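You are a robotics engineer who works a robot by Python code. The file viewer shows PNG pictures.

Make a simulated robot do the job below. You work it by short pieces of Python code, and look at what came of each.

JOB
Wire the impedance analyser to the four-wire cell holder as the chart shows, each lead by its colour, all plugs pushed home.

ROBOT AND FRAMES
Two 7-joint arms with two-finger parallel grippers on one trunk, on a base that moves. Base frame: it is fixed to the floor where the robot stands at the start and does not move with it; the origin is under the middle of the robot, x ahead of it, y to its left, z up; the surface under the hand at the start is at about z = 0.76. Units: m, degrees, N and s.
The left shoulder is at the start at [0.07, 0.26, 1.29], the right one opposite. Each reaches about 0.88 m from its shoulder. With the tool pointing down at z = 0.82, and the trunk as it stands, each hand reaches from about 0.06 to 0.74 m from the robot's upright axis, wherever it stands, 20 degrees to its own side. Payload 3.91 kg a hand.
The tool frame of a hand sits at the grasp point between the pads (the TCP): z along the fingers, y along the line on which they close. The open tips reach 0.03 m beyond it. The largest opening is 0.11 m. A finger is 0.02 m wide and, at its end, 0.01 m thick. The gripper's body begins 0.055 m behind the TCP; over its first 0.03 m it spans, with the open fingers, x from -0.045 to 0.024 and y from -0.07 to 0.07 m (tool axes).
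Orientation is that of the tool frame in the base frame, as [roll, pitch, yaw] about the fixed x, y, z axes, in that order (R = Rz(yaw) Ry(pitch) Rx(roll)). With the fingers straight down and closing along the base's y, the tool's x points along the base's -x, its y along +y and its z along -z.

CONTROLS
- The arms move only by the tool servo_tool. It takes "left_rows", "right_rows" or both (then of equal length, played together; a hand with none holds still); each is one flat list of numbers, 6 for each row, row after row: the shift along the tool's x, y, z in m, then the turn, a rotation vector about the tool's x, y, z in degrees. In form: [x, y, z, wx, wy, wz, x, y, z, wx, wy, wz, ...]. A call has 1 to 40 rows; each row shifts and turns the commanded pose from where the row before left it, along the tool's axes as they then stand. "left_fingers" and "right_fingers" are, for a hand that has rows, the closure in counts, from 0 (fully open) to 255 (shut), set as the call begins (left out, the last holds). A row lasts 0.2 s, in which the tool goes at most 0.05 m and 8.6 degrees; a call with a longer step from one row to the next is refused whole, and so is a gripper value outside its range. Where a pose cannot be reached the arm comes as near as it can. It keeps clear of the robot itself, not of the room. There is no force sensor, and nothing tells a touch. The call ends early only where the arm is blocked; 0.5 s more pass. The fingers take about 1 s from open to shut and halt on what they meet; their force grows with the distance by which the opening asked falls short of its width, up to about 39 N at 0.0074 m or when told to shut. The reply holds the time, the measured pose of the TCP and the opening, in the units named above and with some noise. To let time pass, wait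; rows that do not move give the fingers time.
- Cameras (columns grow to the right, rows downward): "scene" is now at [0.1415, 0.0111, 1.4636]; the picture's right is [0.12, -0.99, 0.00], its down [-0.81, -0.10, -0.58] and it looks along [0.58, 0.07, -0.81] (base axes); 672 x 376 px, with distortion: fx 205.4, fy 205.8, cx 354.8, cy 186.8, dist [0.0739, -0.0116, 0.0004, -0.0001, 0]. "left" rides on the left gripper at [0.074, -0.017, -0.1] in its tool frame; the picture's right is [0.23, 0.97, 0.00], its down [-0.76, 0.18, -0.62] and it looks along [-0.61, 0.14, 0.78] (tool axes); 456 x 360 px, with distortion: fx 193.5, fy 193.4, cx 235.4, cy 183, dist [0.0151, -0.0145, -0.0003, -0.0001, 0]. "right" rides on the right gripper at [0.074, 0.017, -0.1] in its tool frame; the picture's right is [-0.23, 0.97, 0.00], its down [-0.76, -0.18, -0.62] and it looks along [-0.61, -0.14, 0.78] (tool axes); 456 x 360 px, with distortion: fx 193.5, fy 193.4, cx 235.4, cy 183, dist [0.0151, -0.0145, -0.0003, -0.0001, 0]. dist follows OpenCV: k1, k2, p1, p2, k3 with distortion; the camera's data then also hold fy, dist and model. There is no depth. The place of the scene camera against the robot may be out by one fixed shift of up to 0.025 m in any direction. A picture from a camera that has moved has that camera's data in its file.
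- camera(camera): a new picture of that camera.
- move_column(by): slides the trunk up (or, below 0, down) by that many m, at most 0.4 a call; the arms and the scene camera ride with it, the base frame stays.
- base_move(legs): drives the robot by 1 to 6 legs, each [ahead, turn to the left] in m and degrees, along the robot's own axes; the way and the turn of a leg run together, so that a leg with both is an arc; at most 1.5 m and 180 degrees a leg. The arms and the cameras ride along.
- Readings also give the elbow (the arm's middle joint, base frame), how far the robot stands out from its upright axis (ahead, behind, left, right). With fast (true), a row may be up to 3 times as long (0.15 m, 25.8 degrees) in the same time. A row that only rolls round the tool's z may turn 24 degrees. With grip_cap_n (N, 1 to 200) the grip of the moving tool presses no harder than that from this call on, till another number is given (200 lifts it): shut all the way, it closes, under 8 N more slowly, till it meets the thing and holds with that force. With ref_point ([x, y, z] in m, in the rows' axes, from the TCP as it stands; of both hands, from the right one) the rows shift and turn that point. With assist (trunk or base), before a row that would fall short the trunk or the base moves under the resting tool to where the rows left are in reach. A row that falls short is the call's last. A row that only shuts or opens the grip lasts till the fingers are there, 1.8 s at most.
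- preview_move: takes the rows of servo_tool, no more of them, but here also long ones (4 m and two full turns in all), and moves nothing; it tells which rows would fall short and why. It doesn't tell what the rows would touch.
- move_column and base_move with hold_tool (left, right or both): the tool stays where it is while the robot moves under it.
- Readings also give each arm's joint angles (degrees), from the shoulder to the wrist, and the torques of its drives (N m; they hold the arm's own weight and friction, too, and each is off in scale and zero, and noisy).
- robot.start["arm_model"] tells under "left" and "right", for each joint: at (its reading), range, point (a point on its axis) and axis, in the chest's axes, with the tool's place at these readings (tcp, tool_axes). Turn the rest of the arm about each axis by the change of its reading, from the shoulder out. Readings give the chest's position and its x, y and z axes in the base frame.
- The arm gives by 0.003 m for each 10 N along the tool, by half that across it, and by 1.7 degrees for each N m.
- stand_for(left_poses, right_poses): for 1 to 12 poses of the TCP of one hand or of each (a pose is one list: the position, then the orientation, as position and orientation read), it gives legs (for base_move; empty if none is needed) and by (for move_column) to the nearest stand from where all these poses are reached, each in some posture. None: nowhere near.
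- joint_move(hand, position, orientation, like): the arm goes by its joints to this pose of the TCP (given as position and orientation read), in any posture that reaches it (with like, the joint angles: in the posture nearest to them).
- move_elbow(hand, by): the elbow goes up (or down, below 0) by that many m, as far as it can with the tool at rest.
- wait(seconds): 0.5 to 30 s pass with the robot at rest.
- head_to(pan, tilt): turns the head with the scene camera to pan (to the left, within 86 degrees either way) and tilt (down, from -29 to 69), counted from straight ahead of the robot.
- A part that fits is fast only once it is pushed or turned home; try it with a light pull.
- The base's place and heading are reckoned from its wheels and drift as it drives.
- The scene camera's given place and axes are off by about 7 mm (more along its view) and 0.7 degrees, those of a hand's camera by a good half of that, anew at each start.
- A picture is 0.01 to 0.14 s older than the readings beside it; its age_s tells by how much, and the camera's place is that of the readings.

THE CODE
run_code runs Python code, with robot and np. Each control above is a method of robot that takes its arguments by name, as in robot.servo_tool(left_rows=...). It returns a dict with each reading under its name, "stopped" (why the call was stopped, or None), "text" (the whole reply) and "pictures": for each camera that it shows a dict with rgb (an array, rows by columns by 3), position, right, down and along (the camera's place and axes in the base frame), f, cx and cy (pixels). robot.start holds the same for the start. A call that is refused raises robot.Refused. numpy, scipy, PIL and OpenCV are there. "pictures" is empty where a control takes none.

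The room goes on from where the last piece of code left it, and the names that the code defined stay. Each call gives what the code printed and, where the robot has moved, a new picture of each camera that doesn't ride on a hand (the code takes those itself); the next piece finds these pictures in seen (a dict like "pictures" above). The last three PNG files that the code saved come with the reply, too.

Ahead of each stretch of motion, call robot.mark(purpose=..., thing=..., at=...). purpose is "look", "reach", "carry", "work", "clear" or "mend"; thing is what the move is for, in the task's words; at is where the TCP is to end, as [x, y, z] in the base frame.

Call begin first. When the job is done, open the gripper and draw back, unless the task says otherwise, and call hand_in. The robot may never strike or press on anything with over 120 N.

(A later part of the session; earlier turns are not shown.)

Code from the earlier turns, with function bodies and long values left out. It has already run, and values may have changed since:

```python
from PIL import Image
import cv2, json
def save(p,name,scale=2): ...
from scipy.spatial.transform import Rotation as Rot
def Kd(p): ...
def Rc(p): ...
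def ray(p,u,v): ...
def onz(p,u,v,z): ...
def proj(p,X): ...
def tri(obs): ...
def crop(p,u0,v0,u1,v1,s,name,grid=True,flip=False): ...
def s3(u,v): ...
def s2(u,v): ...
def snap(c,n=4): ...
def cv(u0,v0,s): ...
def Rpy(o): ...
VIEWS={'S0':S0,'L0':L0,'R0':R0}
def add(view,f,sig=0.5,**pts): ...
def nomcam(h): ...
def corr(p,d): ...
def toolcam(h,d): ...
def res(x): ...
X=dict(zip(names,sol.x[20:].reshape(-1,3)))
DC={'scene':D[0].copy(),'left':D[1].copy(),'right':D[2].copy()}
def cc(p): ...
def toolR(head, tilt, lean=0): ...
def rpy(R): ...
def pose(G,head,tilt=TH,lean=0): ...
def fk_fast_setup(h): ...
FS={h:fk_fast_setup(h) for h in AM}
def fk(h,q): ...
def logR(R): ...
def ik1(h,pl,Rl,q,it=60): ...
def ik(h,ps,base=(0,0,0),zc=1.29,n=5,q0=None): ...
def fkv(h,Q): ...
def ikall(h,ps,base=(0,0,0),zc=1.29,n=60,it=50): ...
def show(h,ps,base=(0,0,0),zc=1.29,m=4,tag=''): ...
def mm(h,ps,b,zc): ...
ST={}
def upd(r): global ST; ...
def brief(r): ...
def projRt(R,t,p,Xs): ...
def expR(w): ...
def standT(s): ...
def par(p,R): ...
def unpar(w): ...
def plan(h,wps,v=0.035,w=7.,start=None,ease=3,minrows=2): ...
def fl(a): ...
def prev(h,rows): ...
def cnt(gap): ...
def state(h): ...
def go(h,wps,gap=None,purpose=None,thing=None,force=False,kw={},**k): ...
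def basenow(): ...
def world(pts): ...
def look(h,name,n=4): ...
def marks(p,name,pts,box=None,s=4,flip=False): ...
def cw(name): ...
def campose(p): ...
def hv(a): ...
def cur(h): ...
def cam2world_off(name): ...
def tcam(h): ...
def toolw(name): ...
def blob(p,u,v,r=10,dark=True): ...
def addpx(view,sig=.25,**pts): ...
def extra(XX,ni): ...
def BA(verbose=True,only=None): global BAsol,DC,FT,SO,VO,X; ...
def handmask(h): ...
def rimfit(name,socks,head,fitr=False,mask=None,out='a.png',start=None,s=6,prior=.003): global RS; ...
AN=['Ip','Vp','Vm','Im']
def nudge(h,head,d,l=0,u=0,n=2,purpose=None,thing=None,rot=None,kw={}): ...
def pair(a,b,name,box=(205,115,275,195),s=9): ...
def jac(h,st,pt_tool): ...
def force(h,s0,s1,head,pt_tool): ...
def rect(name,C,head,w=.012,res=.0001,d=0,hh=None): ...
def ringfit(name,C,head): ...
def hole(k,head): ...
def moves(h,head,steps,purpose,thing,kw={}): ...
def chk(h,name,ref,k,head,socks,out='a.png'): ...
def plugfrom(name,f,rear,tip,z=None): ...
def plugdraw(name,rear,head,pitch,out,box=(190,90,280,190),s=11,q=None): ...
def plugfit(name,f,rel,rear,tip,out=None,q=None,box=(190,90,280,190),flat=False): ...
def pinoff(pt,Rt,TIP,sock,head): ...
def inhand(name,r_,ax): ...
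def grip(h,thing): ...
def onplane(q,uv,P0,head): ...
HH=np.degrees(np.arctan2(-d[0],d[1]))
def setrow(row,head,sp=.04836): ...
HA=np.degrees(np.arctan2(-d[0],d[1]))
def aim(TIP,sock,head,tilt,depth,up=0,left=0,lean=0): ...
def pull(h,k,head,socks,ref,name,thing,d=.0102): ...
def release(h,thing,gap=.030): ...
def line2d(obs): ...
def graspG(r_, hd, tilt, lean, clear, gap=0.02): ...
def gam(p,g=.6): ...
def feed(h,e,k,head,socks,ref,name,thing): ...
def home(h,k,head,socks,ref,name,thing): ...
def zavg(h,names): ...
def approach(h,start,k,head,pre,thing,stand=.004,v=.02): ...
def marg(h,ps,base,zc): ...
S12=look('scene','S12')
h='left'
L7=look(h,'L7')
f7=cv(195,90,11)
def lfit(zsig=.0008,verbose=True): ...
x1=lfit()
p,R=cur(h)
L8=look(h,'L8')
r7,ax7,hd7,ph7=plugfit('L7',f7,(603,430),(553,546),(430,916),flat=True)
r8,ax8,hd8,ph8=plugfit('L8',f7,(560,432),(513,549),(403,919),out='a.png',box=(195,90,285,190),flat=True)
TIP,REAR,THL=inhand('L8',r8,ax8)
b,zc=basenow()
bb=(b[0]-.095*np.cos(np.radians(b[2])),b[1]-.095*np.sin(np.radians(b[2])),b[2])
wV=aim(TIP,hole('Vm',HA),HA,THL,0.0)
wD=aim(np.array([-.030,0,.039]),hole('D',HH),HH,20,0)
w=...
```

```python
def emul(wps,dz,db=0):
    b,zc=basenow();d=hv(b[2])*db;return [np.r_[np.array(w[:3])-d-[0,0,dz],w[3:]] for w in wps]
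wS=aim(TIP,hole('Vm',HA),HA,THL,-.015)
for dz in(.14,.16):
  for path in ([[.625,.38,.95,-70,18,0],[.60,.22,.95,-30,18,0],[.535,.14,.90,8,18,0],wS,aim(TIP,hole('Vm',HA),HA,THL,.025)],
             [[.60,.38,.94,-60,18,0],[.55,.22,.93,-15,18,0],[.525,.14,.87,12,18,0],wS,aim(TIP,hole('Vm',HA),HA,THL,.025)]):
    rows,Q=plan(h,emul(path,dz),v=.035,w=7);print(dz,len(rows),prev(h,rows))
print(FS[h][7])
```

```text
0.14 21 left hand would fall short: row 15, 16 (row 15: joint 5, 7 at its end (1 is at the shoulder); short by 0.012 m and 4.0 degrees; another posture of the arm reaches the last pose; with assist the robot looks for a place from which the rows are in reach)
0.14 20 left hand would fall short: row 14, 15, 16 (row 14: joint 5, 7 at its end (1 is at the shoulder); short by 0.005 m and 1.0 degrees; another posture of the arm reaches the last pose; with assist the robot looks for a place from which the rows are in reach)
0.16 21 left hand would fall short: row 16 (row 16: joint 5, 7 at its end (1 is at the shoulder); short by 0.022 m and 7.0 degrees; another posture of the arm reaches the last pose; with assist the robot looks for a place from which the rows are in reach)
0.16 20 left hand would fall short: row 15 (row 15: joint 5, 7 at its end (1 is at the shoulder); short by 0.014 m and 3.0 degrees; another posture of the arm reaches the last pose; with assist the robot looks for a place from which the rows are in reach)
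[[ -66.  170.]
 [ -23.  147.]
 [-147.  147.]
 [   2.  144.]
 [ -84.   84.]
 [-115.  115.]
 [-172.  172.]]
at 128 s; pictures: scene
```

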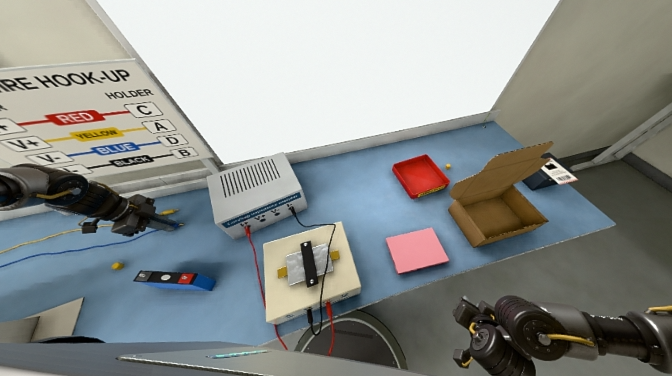

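```python
def track(h,q,W,base,zc):
    # min-norm tracking along G-param poses
    Rb=Rot.from_euler('z',base[2],degrees=True).as_matrix();q=np.array(q,float);out=[]
    for w in W:
        p,R=unpar(w);pl=Rb.T@(p-np.array([base[0],base[1],zc]));Rl=Rb.T@R
        for it in range(15):
            P_,R_,pts,axs=fk(h,q);e=np.r_[pl-P_,.3*logR(Rl@R_.T)];J=np.r_[np.cross(axs,P_-pts).T,.3*axs.T];q=q+np.degrees(J.T@np.linalg.solve(J@J.T+1e-5*np.eye(6),e))
        out.append(q.copy())
    return np.array(out)
def selfmo(h,q,w,base,zc,n=40,step=6):
    Rb=Rot.from_euler('z',base[2],degrees=True).as_matrix();q=np.array(q,float);out=[];prevn=None
    for i in range(n):
        P_,R_,pts,axs=fk(h,q);J=np.r_[np.cross(axs,P_-pts).T,.3*axs.T];nv=np.linalg.svd(J)[2][-1]
        if prevn is None:
            if fk(h,q+nv)[2][3][2]>pts[3][2]:nv=-nv
        elif nv@prevn<0:nv=-nv
        prevn=nv;out.append(np.r_[q,Rb@pts[3]+[base[0],base[1],zc]]);q=track(h,q+nv*step,[w],base,zc)[0]
    return np.array(out)
b,zc=basenow();st=par(*cur(h));st[2]+=.14
path=[[.625,.38,.95,-70,18,0],[.60,.22,.95,-30,18,0],[.535,.14,.90,8,18,0],wS]
rows,Q=plan(h,path,start=st);qq=track(h,ST['left_joint angles'],Q,b,zc+.14)
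for w,q in zip(Q,qq):print(w.round(3),q.round())
for i in(0,5,9,12):
    print('at',Q[i].round(3));m=selfmo(h,qq[i],Q[i],b,zc+.14,n=36,step=7)
    for r in m[::4]:print('   ',r[:7].round(),r[7:].round(3))
```

```text
[  0.64    0.503   0.91  -86.513  18.182  -0.102] [  75.   72. -127.   64.  -32.   32.   28.]
[  0.639   0.492   0.914 -85.465  18.162  -0.091] [  77.   73. -126.   67.  -33.   29.   30.]
[  0.637   0.472   0.924 -83.196  18.12   -0.067] [  79.   74. -125.   73.  -35.   24.   34.]
[  0.633   0.44    0.937 -79.291  18.061  -0.034] [  81.   76. -123.   82.  -37.   17.   40.]
[  0.629   0.408   0.947 -74.625  18.016  -0.009] [  82.   77. -121.   89.  -38.   11.   49.]
[  0.624   0.374   0.95  -69.012  18.      0.   ] [  82.   77. -120.   96.  -37.    4.   59.]
[  0.62    0.341   0.95  -62.42   18.      0.   ] [  81.   75. -119.  101.  -37.   -3.   70.]
[  0.616   0.31    0.95  -55.594  18.      0.   ] [  80.   72. -118.  105.  -36.  -10.   81.]
[  0.613   0.283   0.95  -48.767  18.      0.   ] [  79.   70. -117.  109.  -37.  -16.   92.]
[  0.609   0.257   0.95  -41.94   18.      0.   ] [  79.   66. -116.  111.  -39.  -22.  104.]
[  0.604   0.235   0.95  -35.114  18.      0.   ] [  79.   62. -116.  114.  -41.  -27.  116.]
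[  0.598   0.215   0.95  -28.287  18.      0.   ] [  78.   59. -115.  115.  -45.  -32.  128.]
[  0.588   0.197   0.947 -21.46   18.      0.   ] [  78.   54. -115.  117.  -49.  -36.  142.]
[  0.575   0.181   0.942 -14.634  18.      0.   ] [  77.   49. -115.  118.  -54.  -40.  156.]
[ 0.561  0.165  0.934 -7.807 18.     0.   ] [  76.   44. -116.  118.  -60.  -43.  172.]
[ 0.547  0.151  0.923 -0.98  18.     0.   ] [  75.   38. -116.  118.  -65.  -45.  186.]
[ 0.536  0.141  0.907  5.847 18.     0.   ] [  72.   34. -116.  115.  -68.  -46.  198.]
[ 0.535  0.14   0.877 11.354 18.033  0.   ] [  69.   32. -116.  110.  -66.  -46.  200.]
[ 0.536  0.139  0.843 13.97  18.106  0.   ] [  65.   31. -117.  103.  -61.  -47.  196.]
[ 0.538  0.139  0.82  15.135 18.157  0.   ] [  63.   30. -117.   99.  -56.  -47.  193.]
[ 0.539  0.139  0.809 15.589 18.181  0.   ] [  62.   29. -117.   96.  -54.  -47.  191.]
at [  0.64    0.503   0.91  -86.513  18.182  -0.102]
    [  75.   72. -127.   64.  -32.   32.   28.] [0.449 0.537 1.348]
    [  63.   73. -106.   61.  -43.   29.   20.] [0.44  0.541 1.331]
    [ 51.  72. -85.  58. -53.  24.  12.] [0.432 0.542 1.313]
    [ 40.  70. -64.  54. -63.  18.   4.] [0.427 0.54  1.293]
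    [ 32.  67. -43.  49. -72.   9.  -5.] [0.423 0.533 1.27 ]
    [ 28.  62. -23.  43. -80.  -4. -13.] [0.422 0.523 1.249]
    [ 26.  57.  -4.  37. -87. -20. -21.] [0.423 0.51  1.23 ]
    [ 26.  53.  15.  32. -90. -38. -27.] [0.424 0.499 1.216]
    [ 27.  49.  34.  29. -92. -57. -33.] [0.426 0.487 1.203]
at [  0.624   0.374   0.95  -69.012  18.      0.   ]
    [  82.   77. -120.   96.  -37.    4.   59.] [0.432 0.554 1.37 ]
    [ 66.  78. -98.  95. -43.   2.  56.] [0.421 0.56  1.352]
    [ 49.  78. -76.  94. -49.   1.  53.] [0.411 0.563 1.334]
    [ 33.  76. -55.  93. -55.  -2.  51.] [0.401 0.564 1.313]
    [ 19.  72. -33.  92. -64.  -6.  47.] [0.39  0.561 1.282]
    [ 11.  64. -13.  90. -76. -12.  42.] [0.377 0.548 1.238]
    [  9.  54.   5.  86. -91. -23.  37.] [0.371 0.518 1.188]
    [  13.   43.   20.   82. -106.  -36.   34.] [0.378 0.474 1.147]
    [  19.   35.   34.   77. -122.  -49.   35.] [0.398 0.426 1.126]
at [  0.609   0.257   0.95  -41.94   18.      0.   ]
    [  79.   66. -116.  111.  -39.  -22.  104.] [0.48  0.507 1.354]
    [ 64.  68. -95. 111. -47. -24. 101.] [0.462 0.518 1.324]
    [ 48.  67. -73. 110. -55. -25.  98.] [0.446 0.523 1.293]
    [ 33.  64. -51. 110. -63. -28.  95.] [0.428 0.522 1.258]
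    [ 22.  58. -30. 109. -75. -32.  92.] [0.408 0.511 1.213]
    [ 15.  48. -11. 107. -89. -37.  88.] [0.388 0.48  1.161]
    [  14.   36.    6.  104. -106.  -45.   86.] [0.378 0.429 1.114]
    [  17.   25.   19.  101. -125.  -53.   88.] [0.382 0.366 1.087]
    [  23.   16.   30.   98. -146.  -60.   96.] [0.399 0.309 1.082]
at [  0.588   0.197   0.947 -21.46   18.      0.   ]
    [  78.   54. -115.  117.  -49.  -36.  142.] [0.524 0.444 1.337]
    [ 64.  57. -94. 116. -60. -38. 139.] [0.502 0.461 1.296]
    [ 49.  56. -72. 116. -70. -41. 136.] [0.479 0.467 1.255]
    [ 36.  52. -51. 115. -81. -44. 133.] [0.455 0.462 1.209]
    [ 26.  45. -31. 114. -95. -48. 131.] [0.428 0.441 1.16 ]
    [  20.   34.  -13.  112. -112.  -53.  130.] [0.403 0.398 1.114]
    [  19.   22.    1.  110. -131.  -59.  133.] [0.39  0.339 1.083]
    [  22.   12.   12.  107. -153.  -64.  141.] [0.388 0.278 1.071]
    [  25.    4.   19.  106. -174.  -66.  154.] [0.389 0.226 1.072]
at 128 s; pictures: none, as the robot has not moved
```

```python
for dz in(.14,.16):
  st=par(*cur(h));st[2]+=dz
  for w in([.56,.20,.92,-10,18,0],[.54,.17,.88,-10,18,0],[.535,.14,.84,0,18,0],wS,[.54,.25,.92,-35,30,0],[.52,.2,.92,-20,35,0]):
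    rows,Q=plan(h,[[.62,.36,.95,-65,18,0],w],start=st);qq=track(h,ST['left_joint angles'],Q,b,zc+dz)
    print('at',dz,np.round(w,3));m=selfmo(h,qq[-1],Q[-1],b,zc+dz,n=36,step=7)
    for r in m[::5]:print('   ',r[:7].round(),r[7:].round(3))
```

```text
at 0.14 [  0.56   0.2    0.92 -10.    18.     0.  ]
    [  73.   51. -116.  118.  -51.  -44.  158.] [0.529 0.426 1.314]
    [ 56.  54. -90. 117. -64. -47. 154.] [0.495 0.45  1.262]
    [ 38.  52. -63. 116. -78. -50. 150.] [0.459 0.456 1.209]
    [ 24.  44. -38. 115. -94. -54. 146.] [0.419 0.439 1.151]
    [  16.   31.  -15.  113. -115.  -60.  145.] [0.38  0.39  1.095]
    [  15.   18.    1.  110. -140.  -67.  152.] [0.36  0.318 1.063]
    [  18.    7.   10.  108. -168.  -70.  168.] [0.356 0.254 1.055]
    [  20.   -1.   16.  108. -195.  -70.  188.] [0.349 0.198 1.056]
at 0.14 [  0.54   0.17   0.88 -10.    18.     0.  ]
    [  67.   44. -116.  114.  -49.  -48.  159.] [0.534 0.39  1.277]
    [ 50.  48. -90. 113. -61. -52. 152.] [0.493 0.422 1.225]
    [ 33.  46. -63. 112. -73. -56. 146.] [0.447 0.432 1.172]
    [ 19.  38. -37. 111. -87. -62. 139.] [0.394 0.416 1.117]
    [  11.   25.  -14.  108. -105.  -70.  134.] [0.343 0.365 1.067]
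    [  11.   12.    2.  105. -130.  -78.  140.] [0.323 0.295 1.044]
    [  14.    6.    5.  102. -156.  -81.  162.] [0.329 0.253 1.044]
    [  15.    3.    2.  101. -180.  -82.  187.] [0.33  0.229 1.045]
at 0.14 [ 0.535  0.14   0.84   0.    18.     0.   ]
    [  62.   36. -114.  105.  -53.  -50.  173.] [0.534 0.341 1.238]
    [ 46.  39. -88. 104. -63. -56. 162.] [0.488 0.378 1.186]
    [ 30.  38. -61. 103. -72. -63. 150.] [0.434 0.391 1.134]
    [ 16.  30. -36. 102. -78. -71. 136.] [0.37  0.378 1.085]
    [  6.  20. -15. 102. -76. -79. 114.] [0.306 0.347 1.049]
    [ -1.  15.  -8. 105. -57. -83.  88.] [0.261 0.334 1.035]
    [ -4.  14. -10. 107. -31. -84.  64.] [0.235 0.332 1.032]
    [ -6.  13. -14. 107.  -5. -84.  42.] [0.223 0.33  1.03 ]
at 0.14 [ 0.539  0.139  0.809 15.589 18.181  0.   ]
    [  58.   31. -111.   96.  -56.  -49.  188.] [0.526 0.315 1.213]
    [ 43.  35. -85.  95. -65. -57. 174.] [0.48  0.352 1.163]
    [ 28.  33. -60.  94. -69. -66. 159.] [0.425 0.367 1.115]
    [ 15.  28. -38.  95. -66. -75. 139.] [0.363 0.363 1.076]
    [  6.  23. -26.  97. -50. -80. 113.] [0.312 0.357 1.053]
    [  2.  21. -24.  99. -26. -82.  89.] [0.28  0.354 1.044]
    [ -1.  19. -26. 100.  -0. -83.  65.] [0.262 0.347 1.039]
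    [ -1.  16. -29.  99.  25. -82.  42.] [0.253 0.33  1.033]
at 0.14 [  0.54   0.25   0.92 -35.    30.     0.  ]
    [  62.   71. -120.  122.   -3.  -41.   89.] [0.439 0.538 1.318]
    [ 41.  73. -94. 122. -11. -41.  87.] [0.41  0.553 1.295]
    [ 20.  72. -67. 122. -19. -41.  84.] [0.382 0.561 1.271]
    [  1.  67. -40. 122. -29. -42.  81.] [0.346 0.564 1.237]
    [-12.  56. -14. 121. -44. -43.  77.] [0.296 0.548 1.182]
    [-14.  39.   7. 121. -65. -46.  72.] [0.247 0.495 1.112]
    [ -9.  22.  25. 119. -89. -51.  67.] [0.229 0.408 1.056]
    [  -0.    8.   42.  117. -113.  -56.   66.] [0.249 0.315 1.03 ]
at 0.14 [  0.52   0.2    0.92 -20.    35.     0.  ]
    [  50.   61. -118.  127.   22.  -64.   84.] [0.453 0.498 1.257]
    [ 30.  63. -91. 127.  12. -64.  80.] [0.408 0.521 1.229]
    [ 11.  61. -64. 127.   3. -64.  75.] [0.361 0.532 1.198]
    [ -7.  53. -38. 127.  -9. -64.  70.] [0.3   0.527 1.158]
    [-17.  39. -14. 127. -25. -64.  62.] [0.226 0.49  1.106]
    [-20.  20.   7. 127. -44. -65.  54.] [0.164 0.407 1.057]
    [-15.   1.  26. 126. -64. -67.  45.] [0.141 0.297 1.03 ]
    [ -6. -14.  47. 126. -84. -69.  38.] [0.164 0.192 1.029]
at 0.16 [  0.56   0.2    0.92 -10.    18.     0.  ]
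    [  69.   51. -115.  115.  -48.  -45.  154.] [0.524 0.427 1.318]
    [ 52.  53. -88. 114. -60. -48. 148.] [0.487 0.452 1.268]
    [ 34.  51. -61. 113. -72. -51. 143.] [0.448 0.458 1.216]
    [ 20.  43. -35. 112. -87. -57. 138.] [0.403 0.441 1.16 ]
    [  12.   30.  -12.  110. -107.  -64.  134.] [0.36  0.391 1.105]
    [  12.   16.    5.  107. -131.  -72.  139.] [0.342 0.318 1.075]
    [  16.    8.   12.  104. -158.  -76.  157.] [0.346 0.262 1.07 ]
    [  18.    2.   13.  103. -184.  -77.  180.] [0.346 0.224 1.072]
at 0.16 [  0.54   0.17   0.88 -10.    18.     0.  ]
    [  63.   44. -114.  110.  -45.  -49.  154.] [0.525 0.394 1.28 ]
    [ 46.  47. -87. 110. -56. -53. 146.] [0.482 0.425 1.23 ]
    [ 29.  45. -61. 109. -66. -57. 137.] [0.432 0.435 1.18 ]
    [ 15.  37. -35. 108. -77. -64. 127.] [0.374 0.419 1.127]
    [  6.  24. -10. 106. -89. -72. 115.] [0.315 0.37  1.078]
    [  3.   8.  12. 105. -99. -82.  99.] [0.269 0.292 1.05 ]
    [ -0.   2.  19. 107. -82. -86.  74.] [0.235 0.263 1.043]
    [ -5.   1.  17. 110. -56. -86.  51.] [0.206 0.265 1.042]
at 0.16 [ 0.535  0.14   0.84   0.    18.     0.   ]
    [  58.   36. -111.  101.  -49.  -50.  167.] [0.523 0.347 1.241]
    [ 42.  39. -85. 101. -57. -57. 154.] [0.475 0.382 1.191]
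    [ 26.  37. -59. 100. -62. -64. 139.] [0.417 0.395 1.143]
    [ 12.  31. -36. 100. -62. -71. 120.] [0.352 0.386 1.099]
    [  2.  23. -20. 101. -51. -77.  95.] [0.291 0.367 1.07 ]
    [ -3.  18. -15. 103. -29. -80.  69.] [0.251 0.351 1.058]
    [ -5.  14. -16. 104.  -5. -80.  44.] [0.227 0.335 1.052]
    [ -6.  11. -18. 103.  20. -80.  20.] [0.214 0.312 1.047]
at 0.16 [ 0.539  0.139  0.809 15.589 18.181  0.   ]
    [  54.   31. -108.   92.  -53.  -50.  181.] [0.513 0.321 1.214]
    [ 39.  34. -82.  91. -58. -58. 166.] [0.465 0.356 1.168]
    [ 24.  33. -58.  91. -58. -67. 147.] [0.408 0.371 1.125]
    [ 12.  28. -39.  93. -49. -74. 124.] [0.349 0.371 1.092]
    [  5.  24. -31.  95. -30. -78.  98.] [0.303 0.363 1.072]
    [  1.  20. -28.  96.  -6. -79.  73.] [0.272 0.351 1.061]
    [ -1.  16. -28.  96.  18. -79.  48.] [0.251 0.329 1.053]
    [ -2.   9. -25.  94.  40. -77.  22.] [0.233 0.291 1.045]
at 0.16 [  0.54   0.25   0.92 -35.    30.     0.  ]
    [  58.   69. -119.  119.    0.  -40.   87.] [0.441 0.532 1.324]
    [ 38.  71. -92. 119.  -8. -40.  84.] [0.409 0.548 1.301]
    [ 17.  70. -65. 119. -16. -40.  81.] [0.377 0.557 1.276]
    [ -1.  65. -39. 119. -26. -41.  77.] [0.337 0.559 1.241]
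    [-13.  53. -13. 118. -42. -43.  71.] [0.282 0.54  1.185]
    [-16.  36.   8. 117. -62. -47.  63.] [0.231 0.481 1.119]
    [-11.  18.  27. 116. -83. -52.  57.] [0.213 0.39  1.068]
    [  -1.    5.   45.  113. -106.  -59.   54.] [0.235 0.297 1.046]
at 0.16 [  0.52   0.2    0.92 -20.    35.     0.  ]
    [  48.   59. -118.  124.   25.  -62.   82.] [0.452 0.492 1.264]
    [ 28.  61. -91. 124.  16. -62.  76.] [0.404 0.516 1.237]
    [  8.  59. -64. 124.   8. -61.  70.] [0.352 0.527 1.206]
    [ -9.  51. -38. 124.  -3. -61.  62.] [0.287 0.521 1.166]
    [-19.  35. -14. 124. -17. -62.  52.] [0.208 0.479 1.116]
    [-21.  16.   7. 123. -33. -63.  40.] [0.143 0.39  1.073]
    [-17.  -4.  27. 123. -49. -65.  27.] [0.119 0.274 1.052]
    [ -7. -20.  48. 122. -64. -68.  14.] [0.142 0.163 1.058]
at 128 s; pictures: none, as the robot has not moved
```

```python
wI=aim(TIP,hole('Vm',HA),HA,THL,.025)
for dz in(.14,.16):
  for path in ([[.61,.38,.95,-62,26,0],[.56,.22,.94,-22,35,0],[.53,.145,.88,8,28,0],wS,wI],
             [[.60,.38,.95,-55,30,0],[.54,.22,.94,-10,40,0],[.52,.14,.87,14,30,0],wS,wI],
             [[.62,.38,.95,-62,26,0],[.60,.20,.96,-15,38,0],[.53,.14,.89,12,32,0],wS,wI]):
    rows,Q=plan(h,emul(path,dz),v=.035,w=7);print(dz,len(rows),prev(h,rows))
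```

```text
0.14 20 every row is in reach
0.14 21 every row is in reach
0.14 21 every row is in reach
0.16 20 every row is in reach
0.16 21 every row is in reach
0.16 21 every row is in reach
at 128 s; pictures: scene
```

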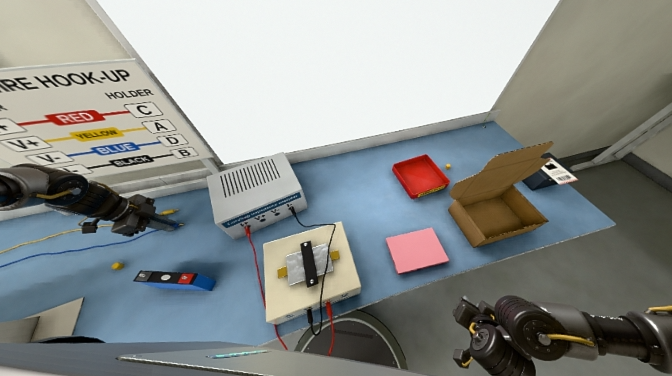

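```python
pathB=[[.58,.39,.94,-60,27,0],[.522,.26,.935,-22,36,0],[.515,.15,.875,11,28,0],[.522,.136,.838,15.6,21,0]]
rows,Q=plan(h,emul(pathB+[wS,wI],.15),v=.035,w=7);t=prev(h,rows);print(t)
if 'every' in t:
    p,R=cur(h);robot.mark(purpose='carry',thing='blue lead, near plug',at=fl(p+[0,0,.15]))
    upd(robot.move_column(by=.15));state(h)
    go(h,pathB,purpose='carry',thing='blue lead, near plug',v=.03,w=7)
    L9=look(h,'L9');save(gam(L9,.8),'a.png',3);S13=look('scene','S13');crop(gam(S13,.8),0,120,400,376,3,'b.png');pair(gam(L8),gam(L9),'c.png',box=(210,115,275,190))
```

```text
every row is in reach
left G [  0.6409   0.5033   0.9198 -86.6035  18.173   -0.0874] gap 0.0105 q [73.2, 71.9, -123.1, 63.3, -34.1, 31.5, 26.7] elbow [0.4492, 0.5346, 1.3562] chest z 1.4136 stopped None t 130.1
19 rows
left G [ 0.5248  0.1365  0.8358 15.5456 21.144   0.1107] gap 0.0105 q [1.3, 25.0, -36.7, 104.7, -1.2, -85.0, 77.0] elbow [0.2826, 0.3787, 1.0675] chest z 1.4152 stopped None t 134.5
at 135 s; pictures: scene, a.png, b.png, c.png
```

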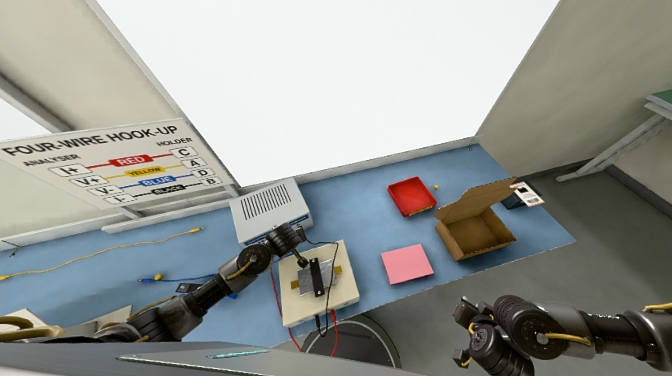

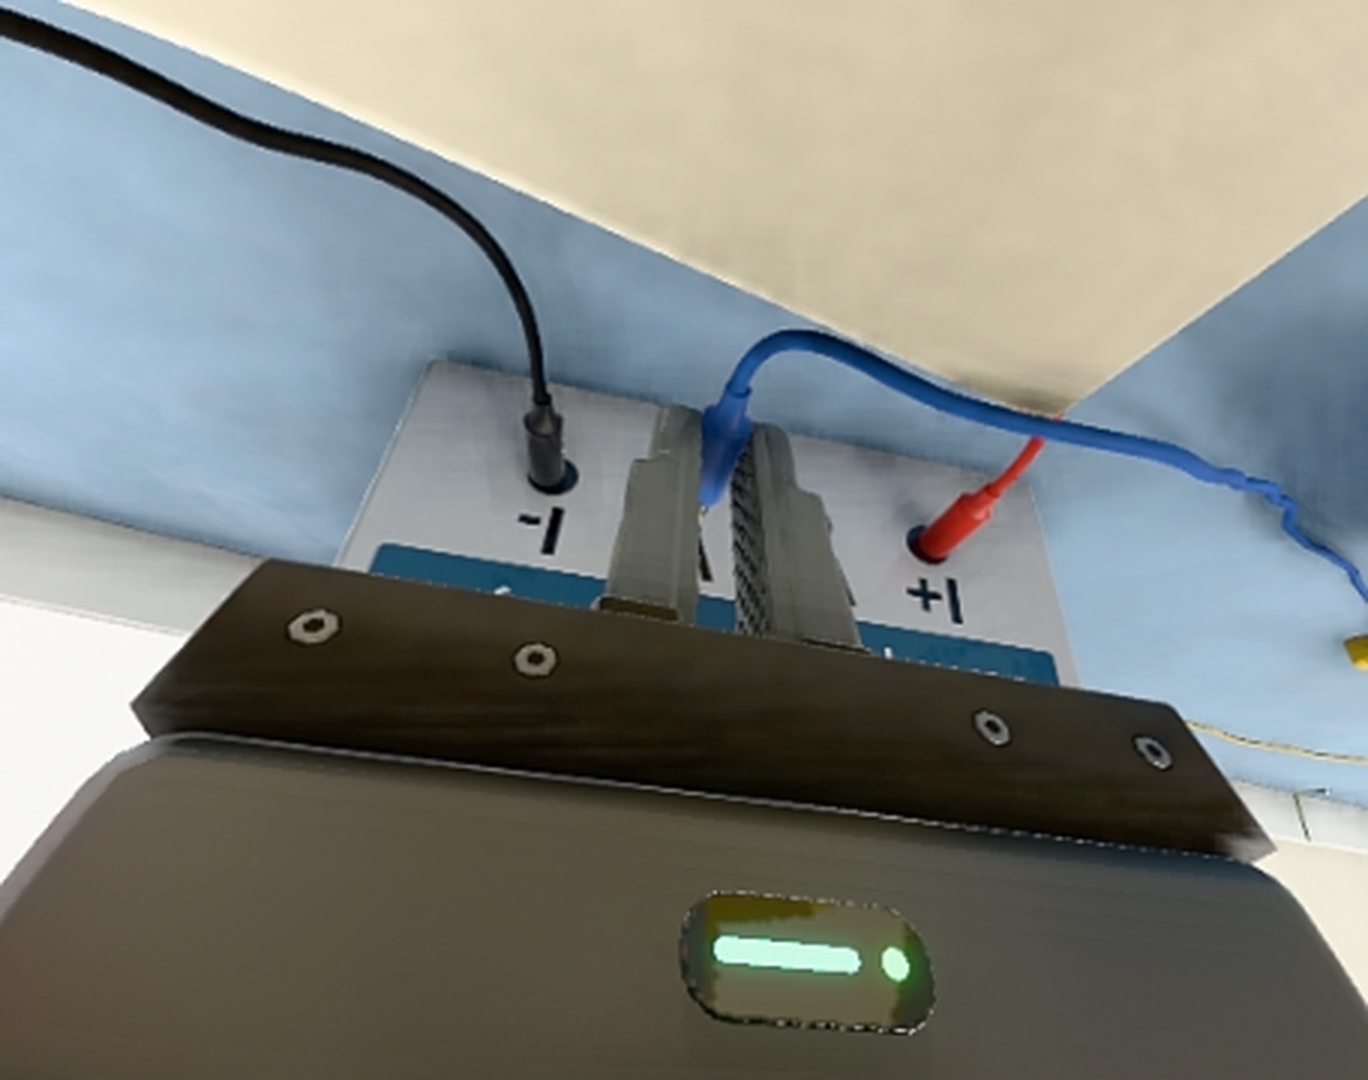

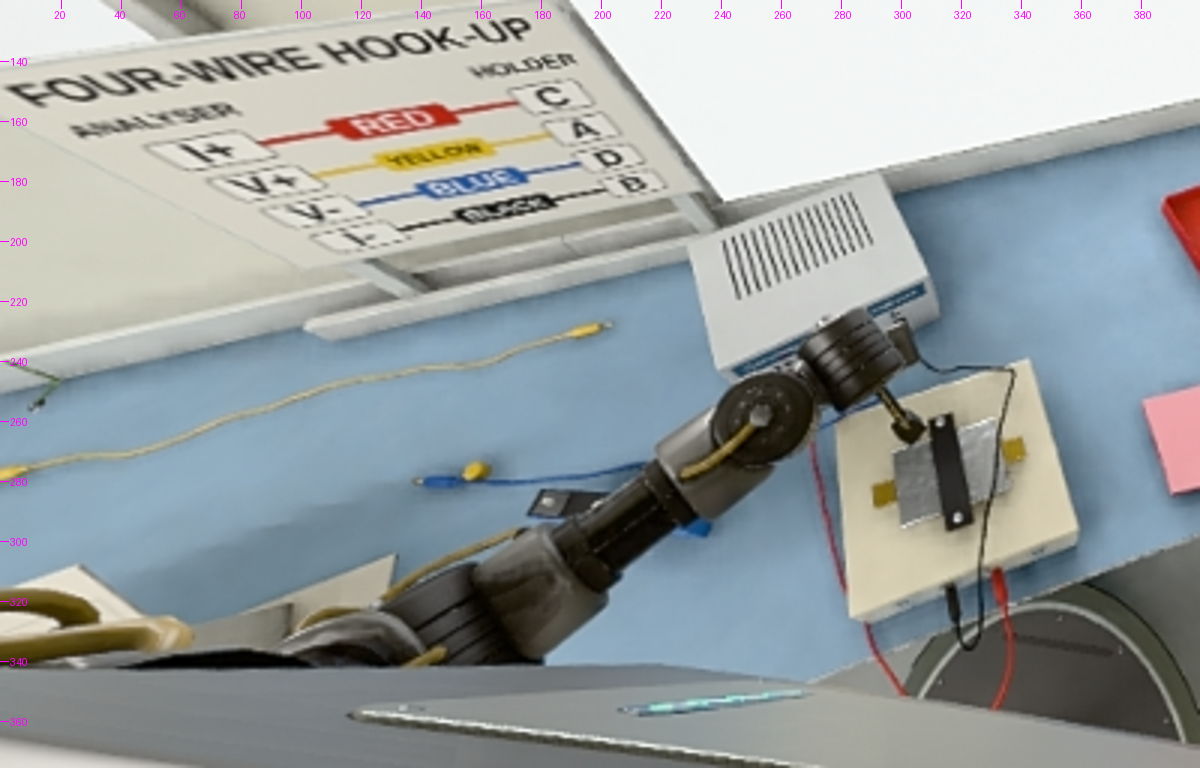

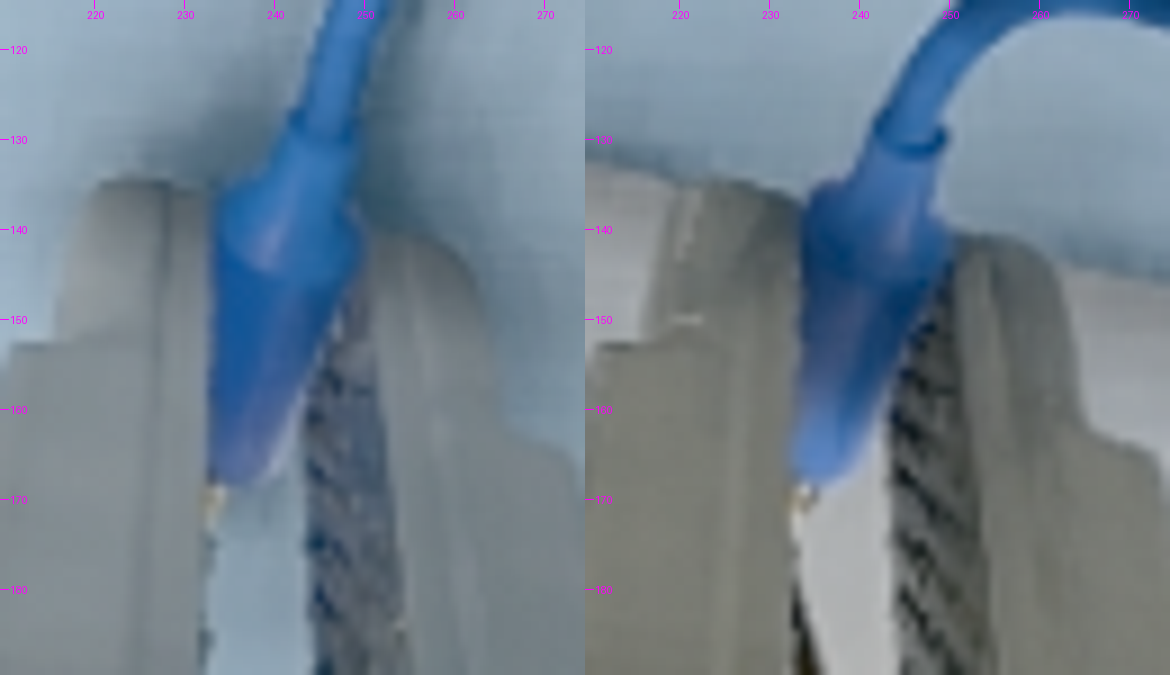

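```python
crop(S13,120,255,220,310,12,'a.png');marks(S13,'b.png',{k:X[k] for k in X},box=(100,170,400,350),s=4)
q=cw('S12');print('cap before',onz(q,*cv(0,170,5)(594,480),.768))
marks(L9,'c.png',{k:X[k] for k in X},box=(100,100,456,260),s=4)
```

```text
cap before [0.5331 0.6088 0.768 ]
at 135 s; pictures: a.png, b.png, c.png
```

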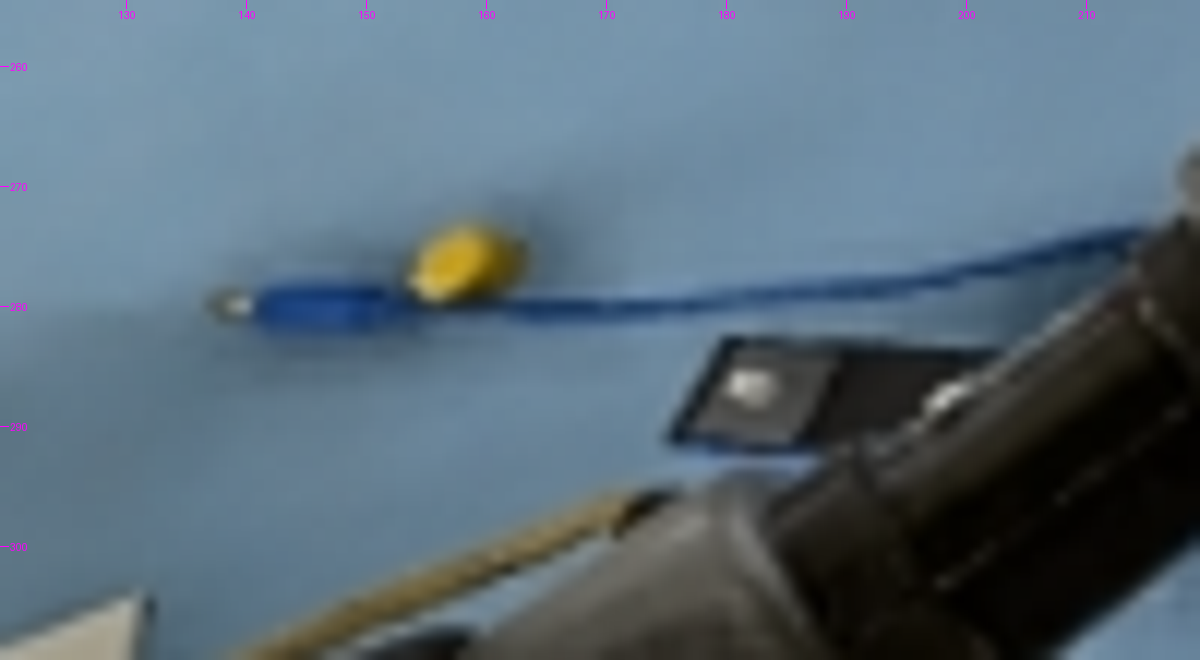

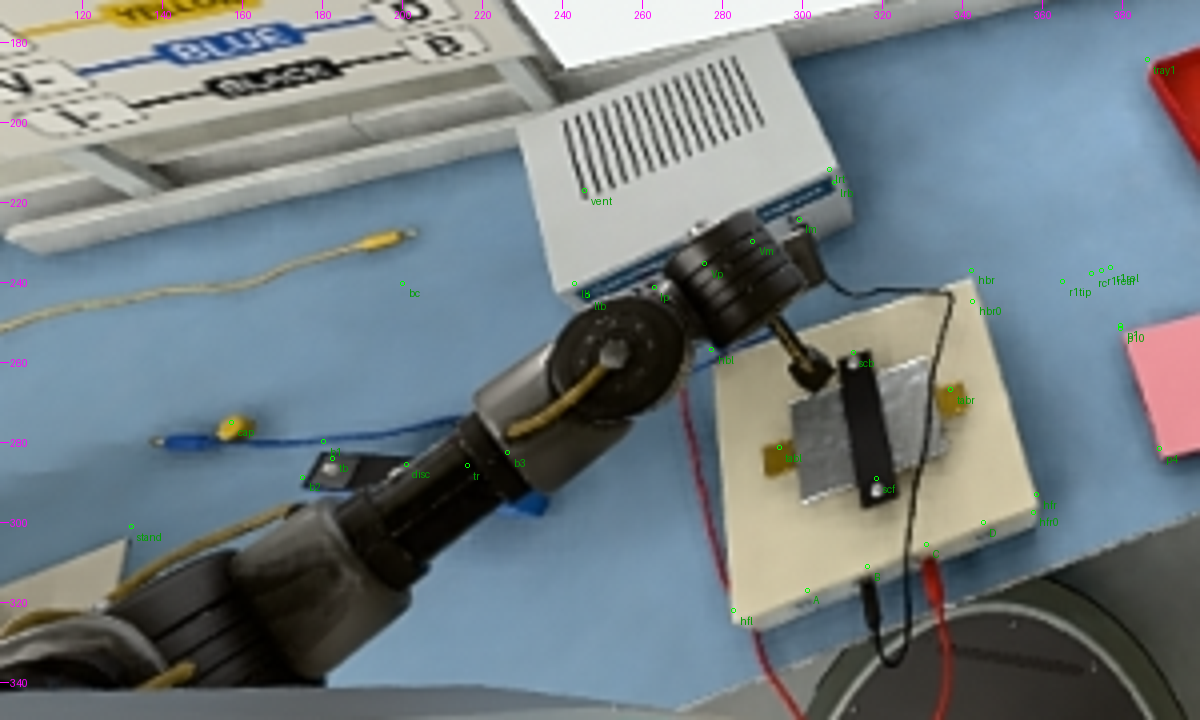

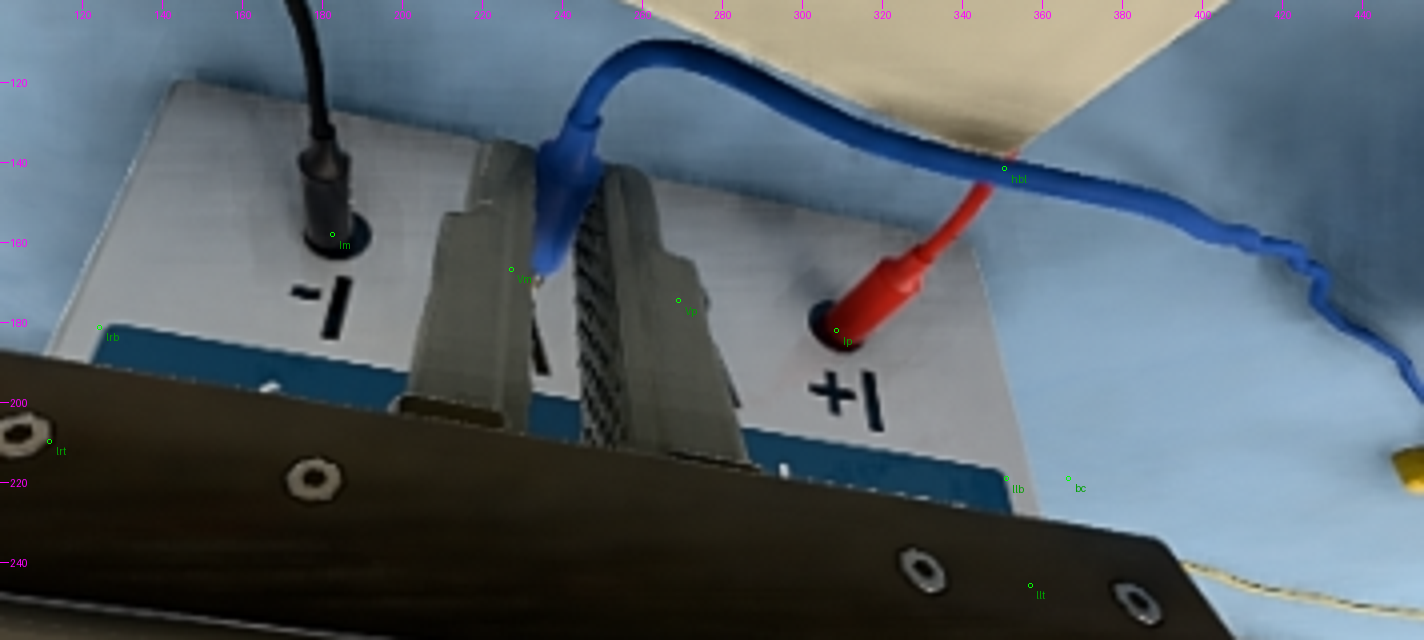

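```python
SEATED={'Ip':HA,'Im':HA,'B':HH,'C':HH}
def lmask(name,socks,q=None):
    p=VIEWS[name];q=q or cw(name);m=np.zeros((360,456),np.uint8)
    for P_ in [[(219,133),(233,134),(234.5,170),(233,212),(200,212),(198,198),(202,196),(209,151),(215,151)],[(249,138),(260,140),(264,146),(267,162),(275,164),(278,175),(289,218),(243,212),(242.5,160)],
        [(0,360),(0,300),(88,184),(393,231),(456,320),(456,360)],[(244,105),(256,110),(251,142),(241,170),(235,174),(231,174),(232,136)]]:
        cv2.fillPoly(m,[np.round(np.array(P_,float)).astype(np.int32)],1)
    an=np.linspace(0,2*np.pi,24)
    for k in socks:
        if k in SEATED:
            hd=SEATED[k];c=np.outer(np.cos(an),hv(hd+90))+np.outer(np.sin(an),[0,0,1.]);H=hole(k,hd)
            pts=np.r_[H-hv(hd)*.004+c*.0062,H-hv(hd)*.03+c*.007];uv=projRt(Rc(q),q['position'],p,pts);cv2.fillConvexPoly(m,cv2.convexHull(np.round(uv).astype(np.int32)),1)
    return m>0
m=lmask('L9',AN);im=L9['rgb'].copy();im[m]=im[m]//2+np.array([100,0,0],np.uint8);crop(dict(rgb=im),150,120,340,220,7,'b.png')
pt,Rt=rimfit('L9',AN,HA,mask=m,s=7);print(pt-toolw('L9')[0],par(pt,Rt),zavg(h,['L9']))
crop(L9,110,165,150,200,14,'_l.png');crop(L9,330,200,370,235,14,'_r.png');i1,i2=Image.open('_l.png'),Image.open('_r.png');im=Image.new('RGB',(1120,490));im.paste(i1,(0,0));im.paste(i2,(560,0));import os;os.remove('_l.png');os.remove('_r.png');im.save('c.png')
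for k in('lrb','llb'):print(k,proj(L9['fit'],X[k]))
```

```text
rim pts {'Ip': 24, 'Vp': 0, 'Vm': 0, 'Im': 23} rms px 0.16 shift mm [-1.5 -1.4  2. ] rot [ 0.14  0.02 -0.07] r 0.00858
[-0.0015 -0.0014  0.0021] [ 0.5233  0.1352  0.8379 15.4795 21.1654  0.247 ] [0.8358 0.837 ]
lrb [[126.9065 180.7793]]
llb [[350.3371 217.7167]]
at 135 s; pictures: b.png, a.png, c.png
```

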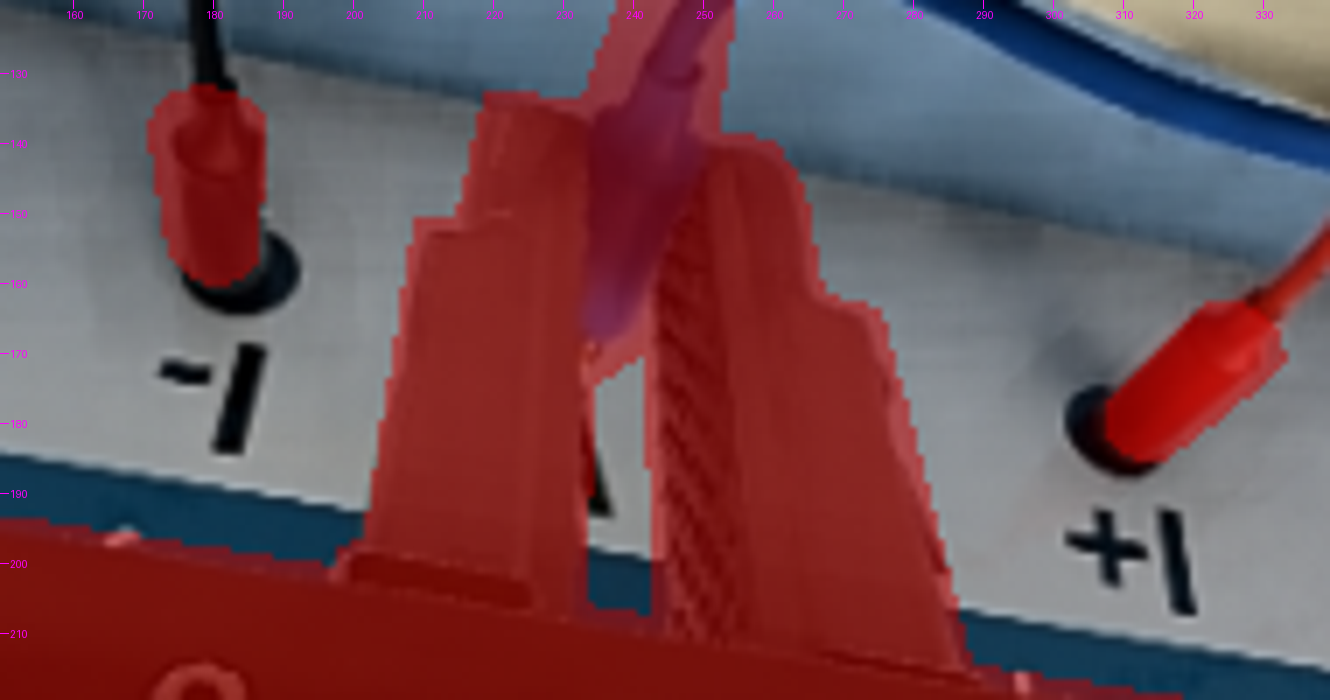

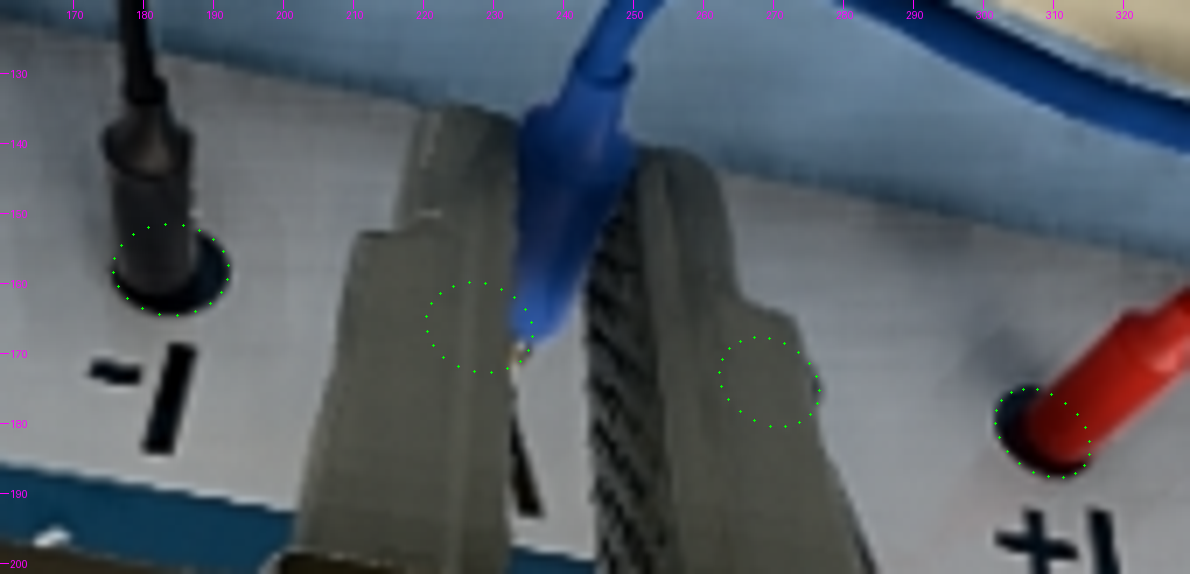

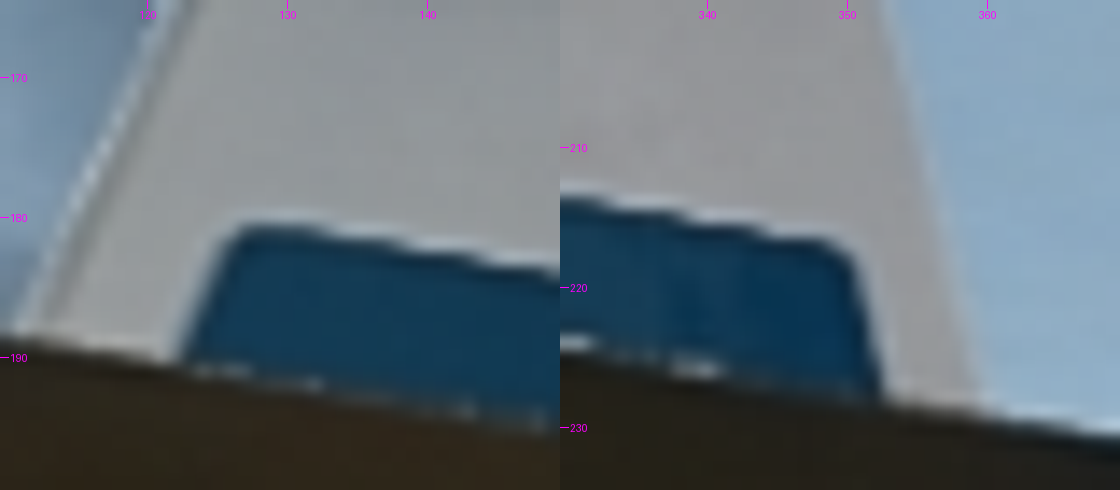

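```python
LASTSH=np.array([-.0015,-.0014,.001])
def chk(h,name,ref,k,head,socks,out='a.png'):
    global LASTSH
    p=look(h,name);q=cw(name);q0=q['position'].copy();q['position']=q0+LASTSH
    pt,Rt=rimfit(name,socks,head,out=out,mask=lmask(name,socks,q),start=q,s=7);LASTSH=p['fit']['position']-q0
    e=pinoff(pt,Rt,TIP,hole(k,head),head);print('depth,left,up',e,'fit-reading',LASTSH,'G',par(pt,Rt).round(4),'z read',zavg(h,[name]))
    if ref: force(h,VIEWS[ref]['st'],ST,head,TIP)
    return e
if approach(h,par(pt,Rt),'Vm',HA,[],'blue lead, plug for V-',stand=.004,v=.012):
    e=chk(h,'L10',None,'Vm',HA,AN)
```

```text
8 rows
left G [ 0.5488  0.142   0.8083 15.5947 18.1463 -0.2082] gap 0.0105 q [0.5, 18.7, -25.1, 96.0, -6.2, -79.7, 69.6] elbow [0.2704, 0.3433, 1.0538] chest z 1.4152 stopped None t 136.5
rim pts {'Ip': 22, 'Vp': 20, 'Vm': 5, 'Im': 21} rms px 0.12 shift mm [ 3.  -0.3  0.4] rot [-0.02 -0.02  0.02] r 0.00861
depth,left,up [-0.0039 -0.0018  0.0008] fit-reading [ 0.0015 -0.0017  0.0014] G [ 0.5503  0.1404  0.8096 15.6141 18.1595 -0.233 ] z read [0.8083 0.8084]
at 137 s; pictures: scene, a.png
```

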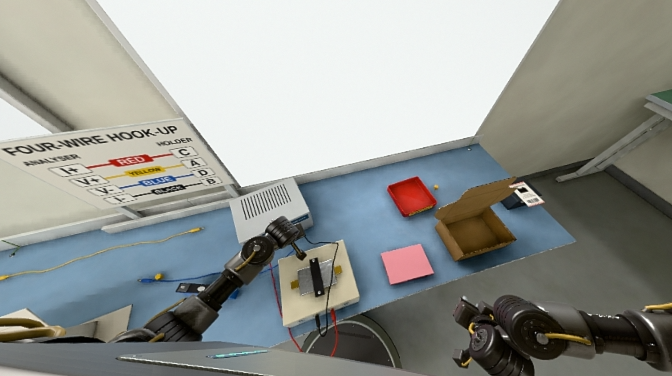

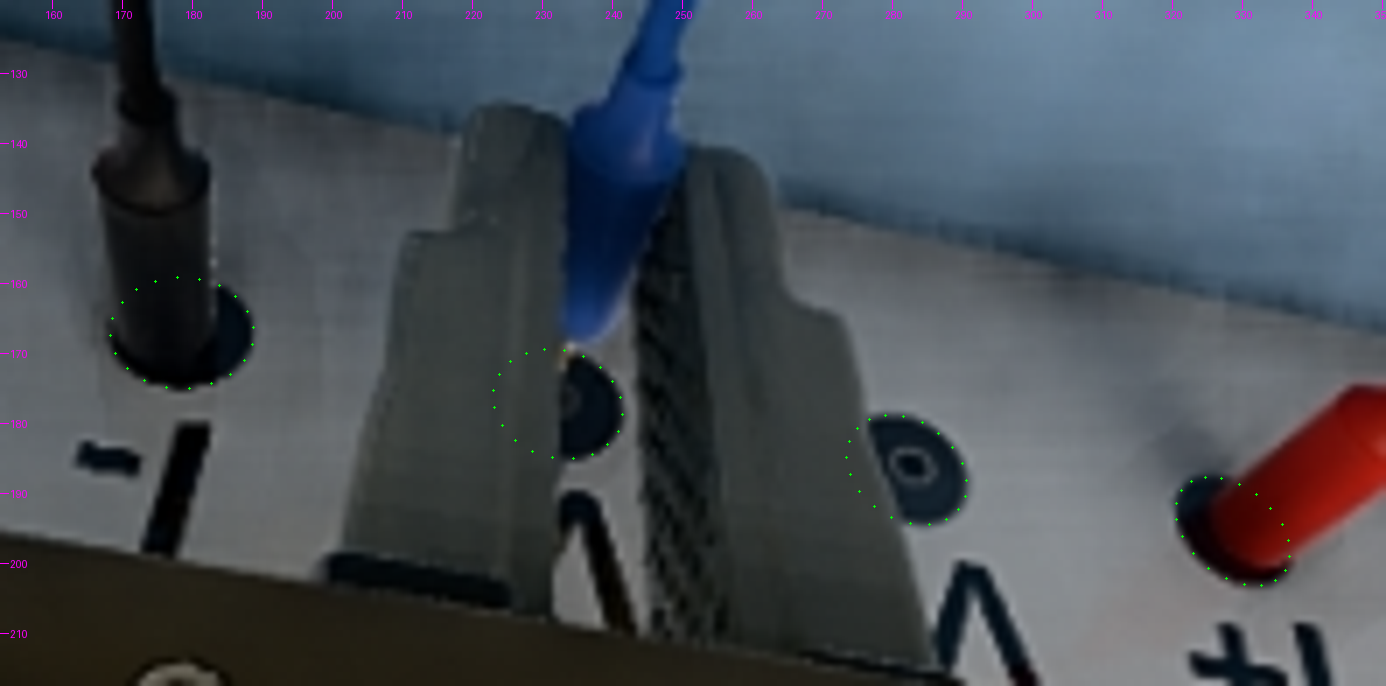

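```python
def holeview(name,socks,head,out,box=(215,155,300,200),s=16,g_=.55):
    from PIL import ImageDraw
    p=VIEWS[name];q=p['fit'];crop(gam(p,g_),*box,s,out);im=Image.open(out);d=ImageDraw.Draw(im);an=np.linspace(0,2*np.pi,16,endpoint=False);c=np.outer(np.cos(an),hv(head+90))+np.outer(np.sin(an),[0,0,1.])
    for k in socks:
        for a,b_ in (projRt(Rc(q),q['position'],p,hole(k,head)+c*.0022)-box[:2]+.5)*s:d.ellipse([a-1,b_-1,a+1,b_+1],fill=(0,255,0))
    cm=tcam(p['cam']);uv=(projRt(Rc(cm),cm['position'],p,TIP[None])[0]-box[:2]+.5)*s;d.ellipse([uv[0]-3,uv[1]-3,uv[0]+3,uv[1]+3],outline=(255,0,0));im.save(out)
holeview('L10',AN,HA,'a.png')
```

```text
at 137 s; pictures: a.png
```

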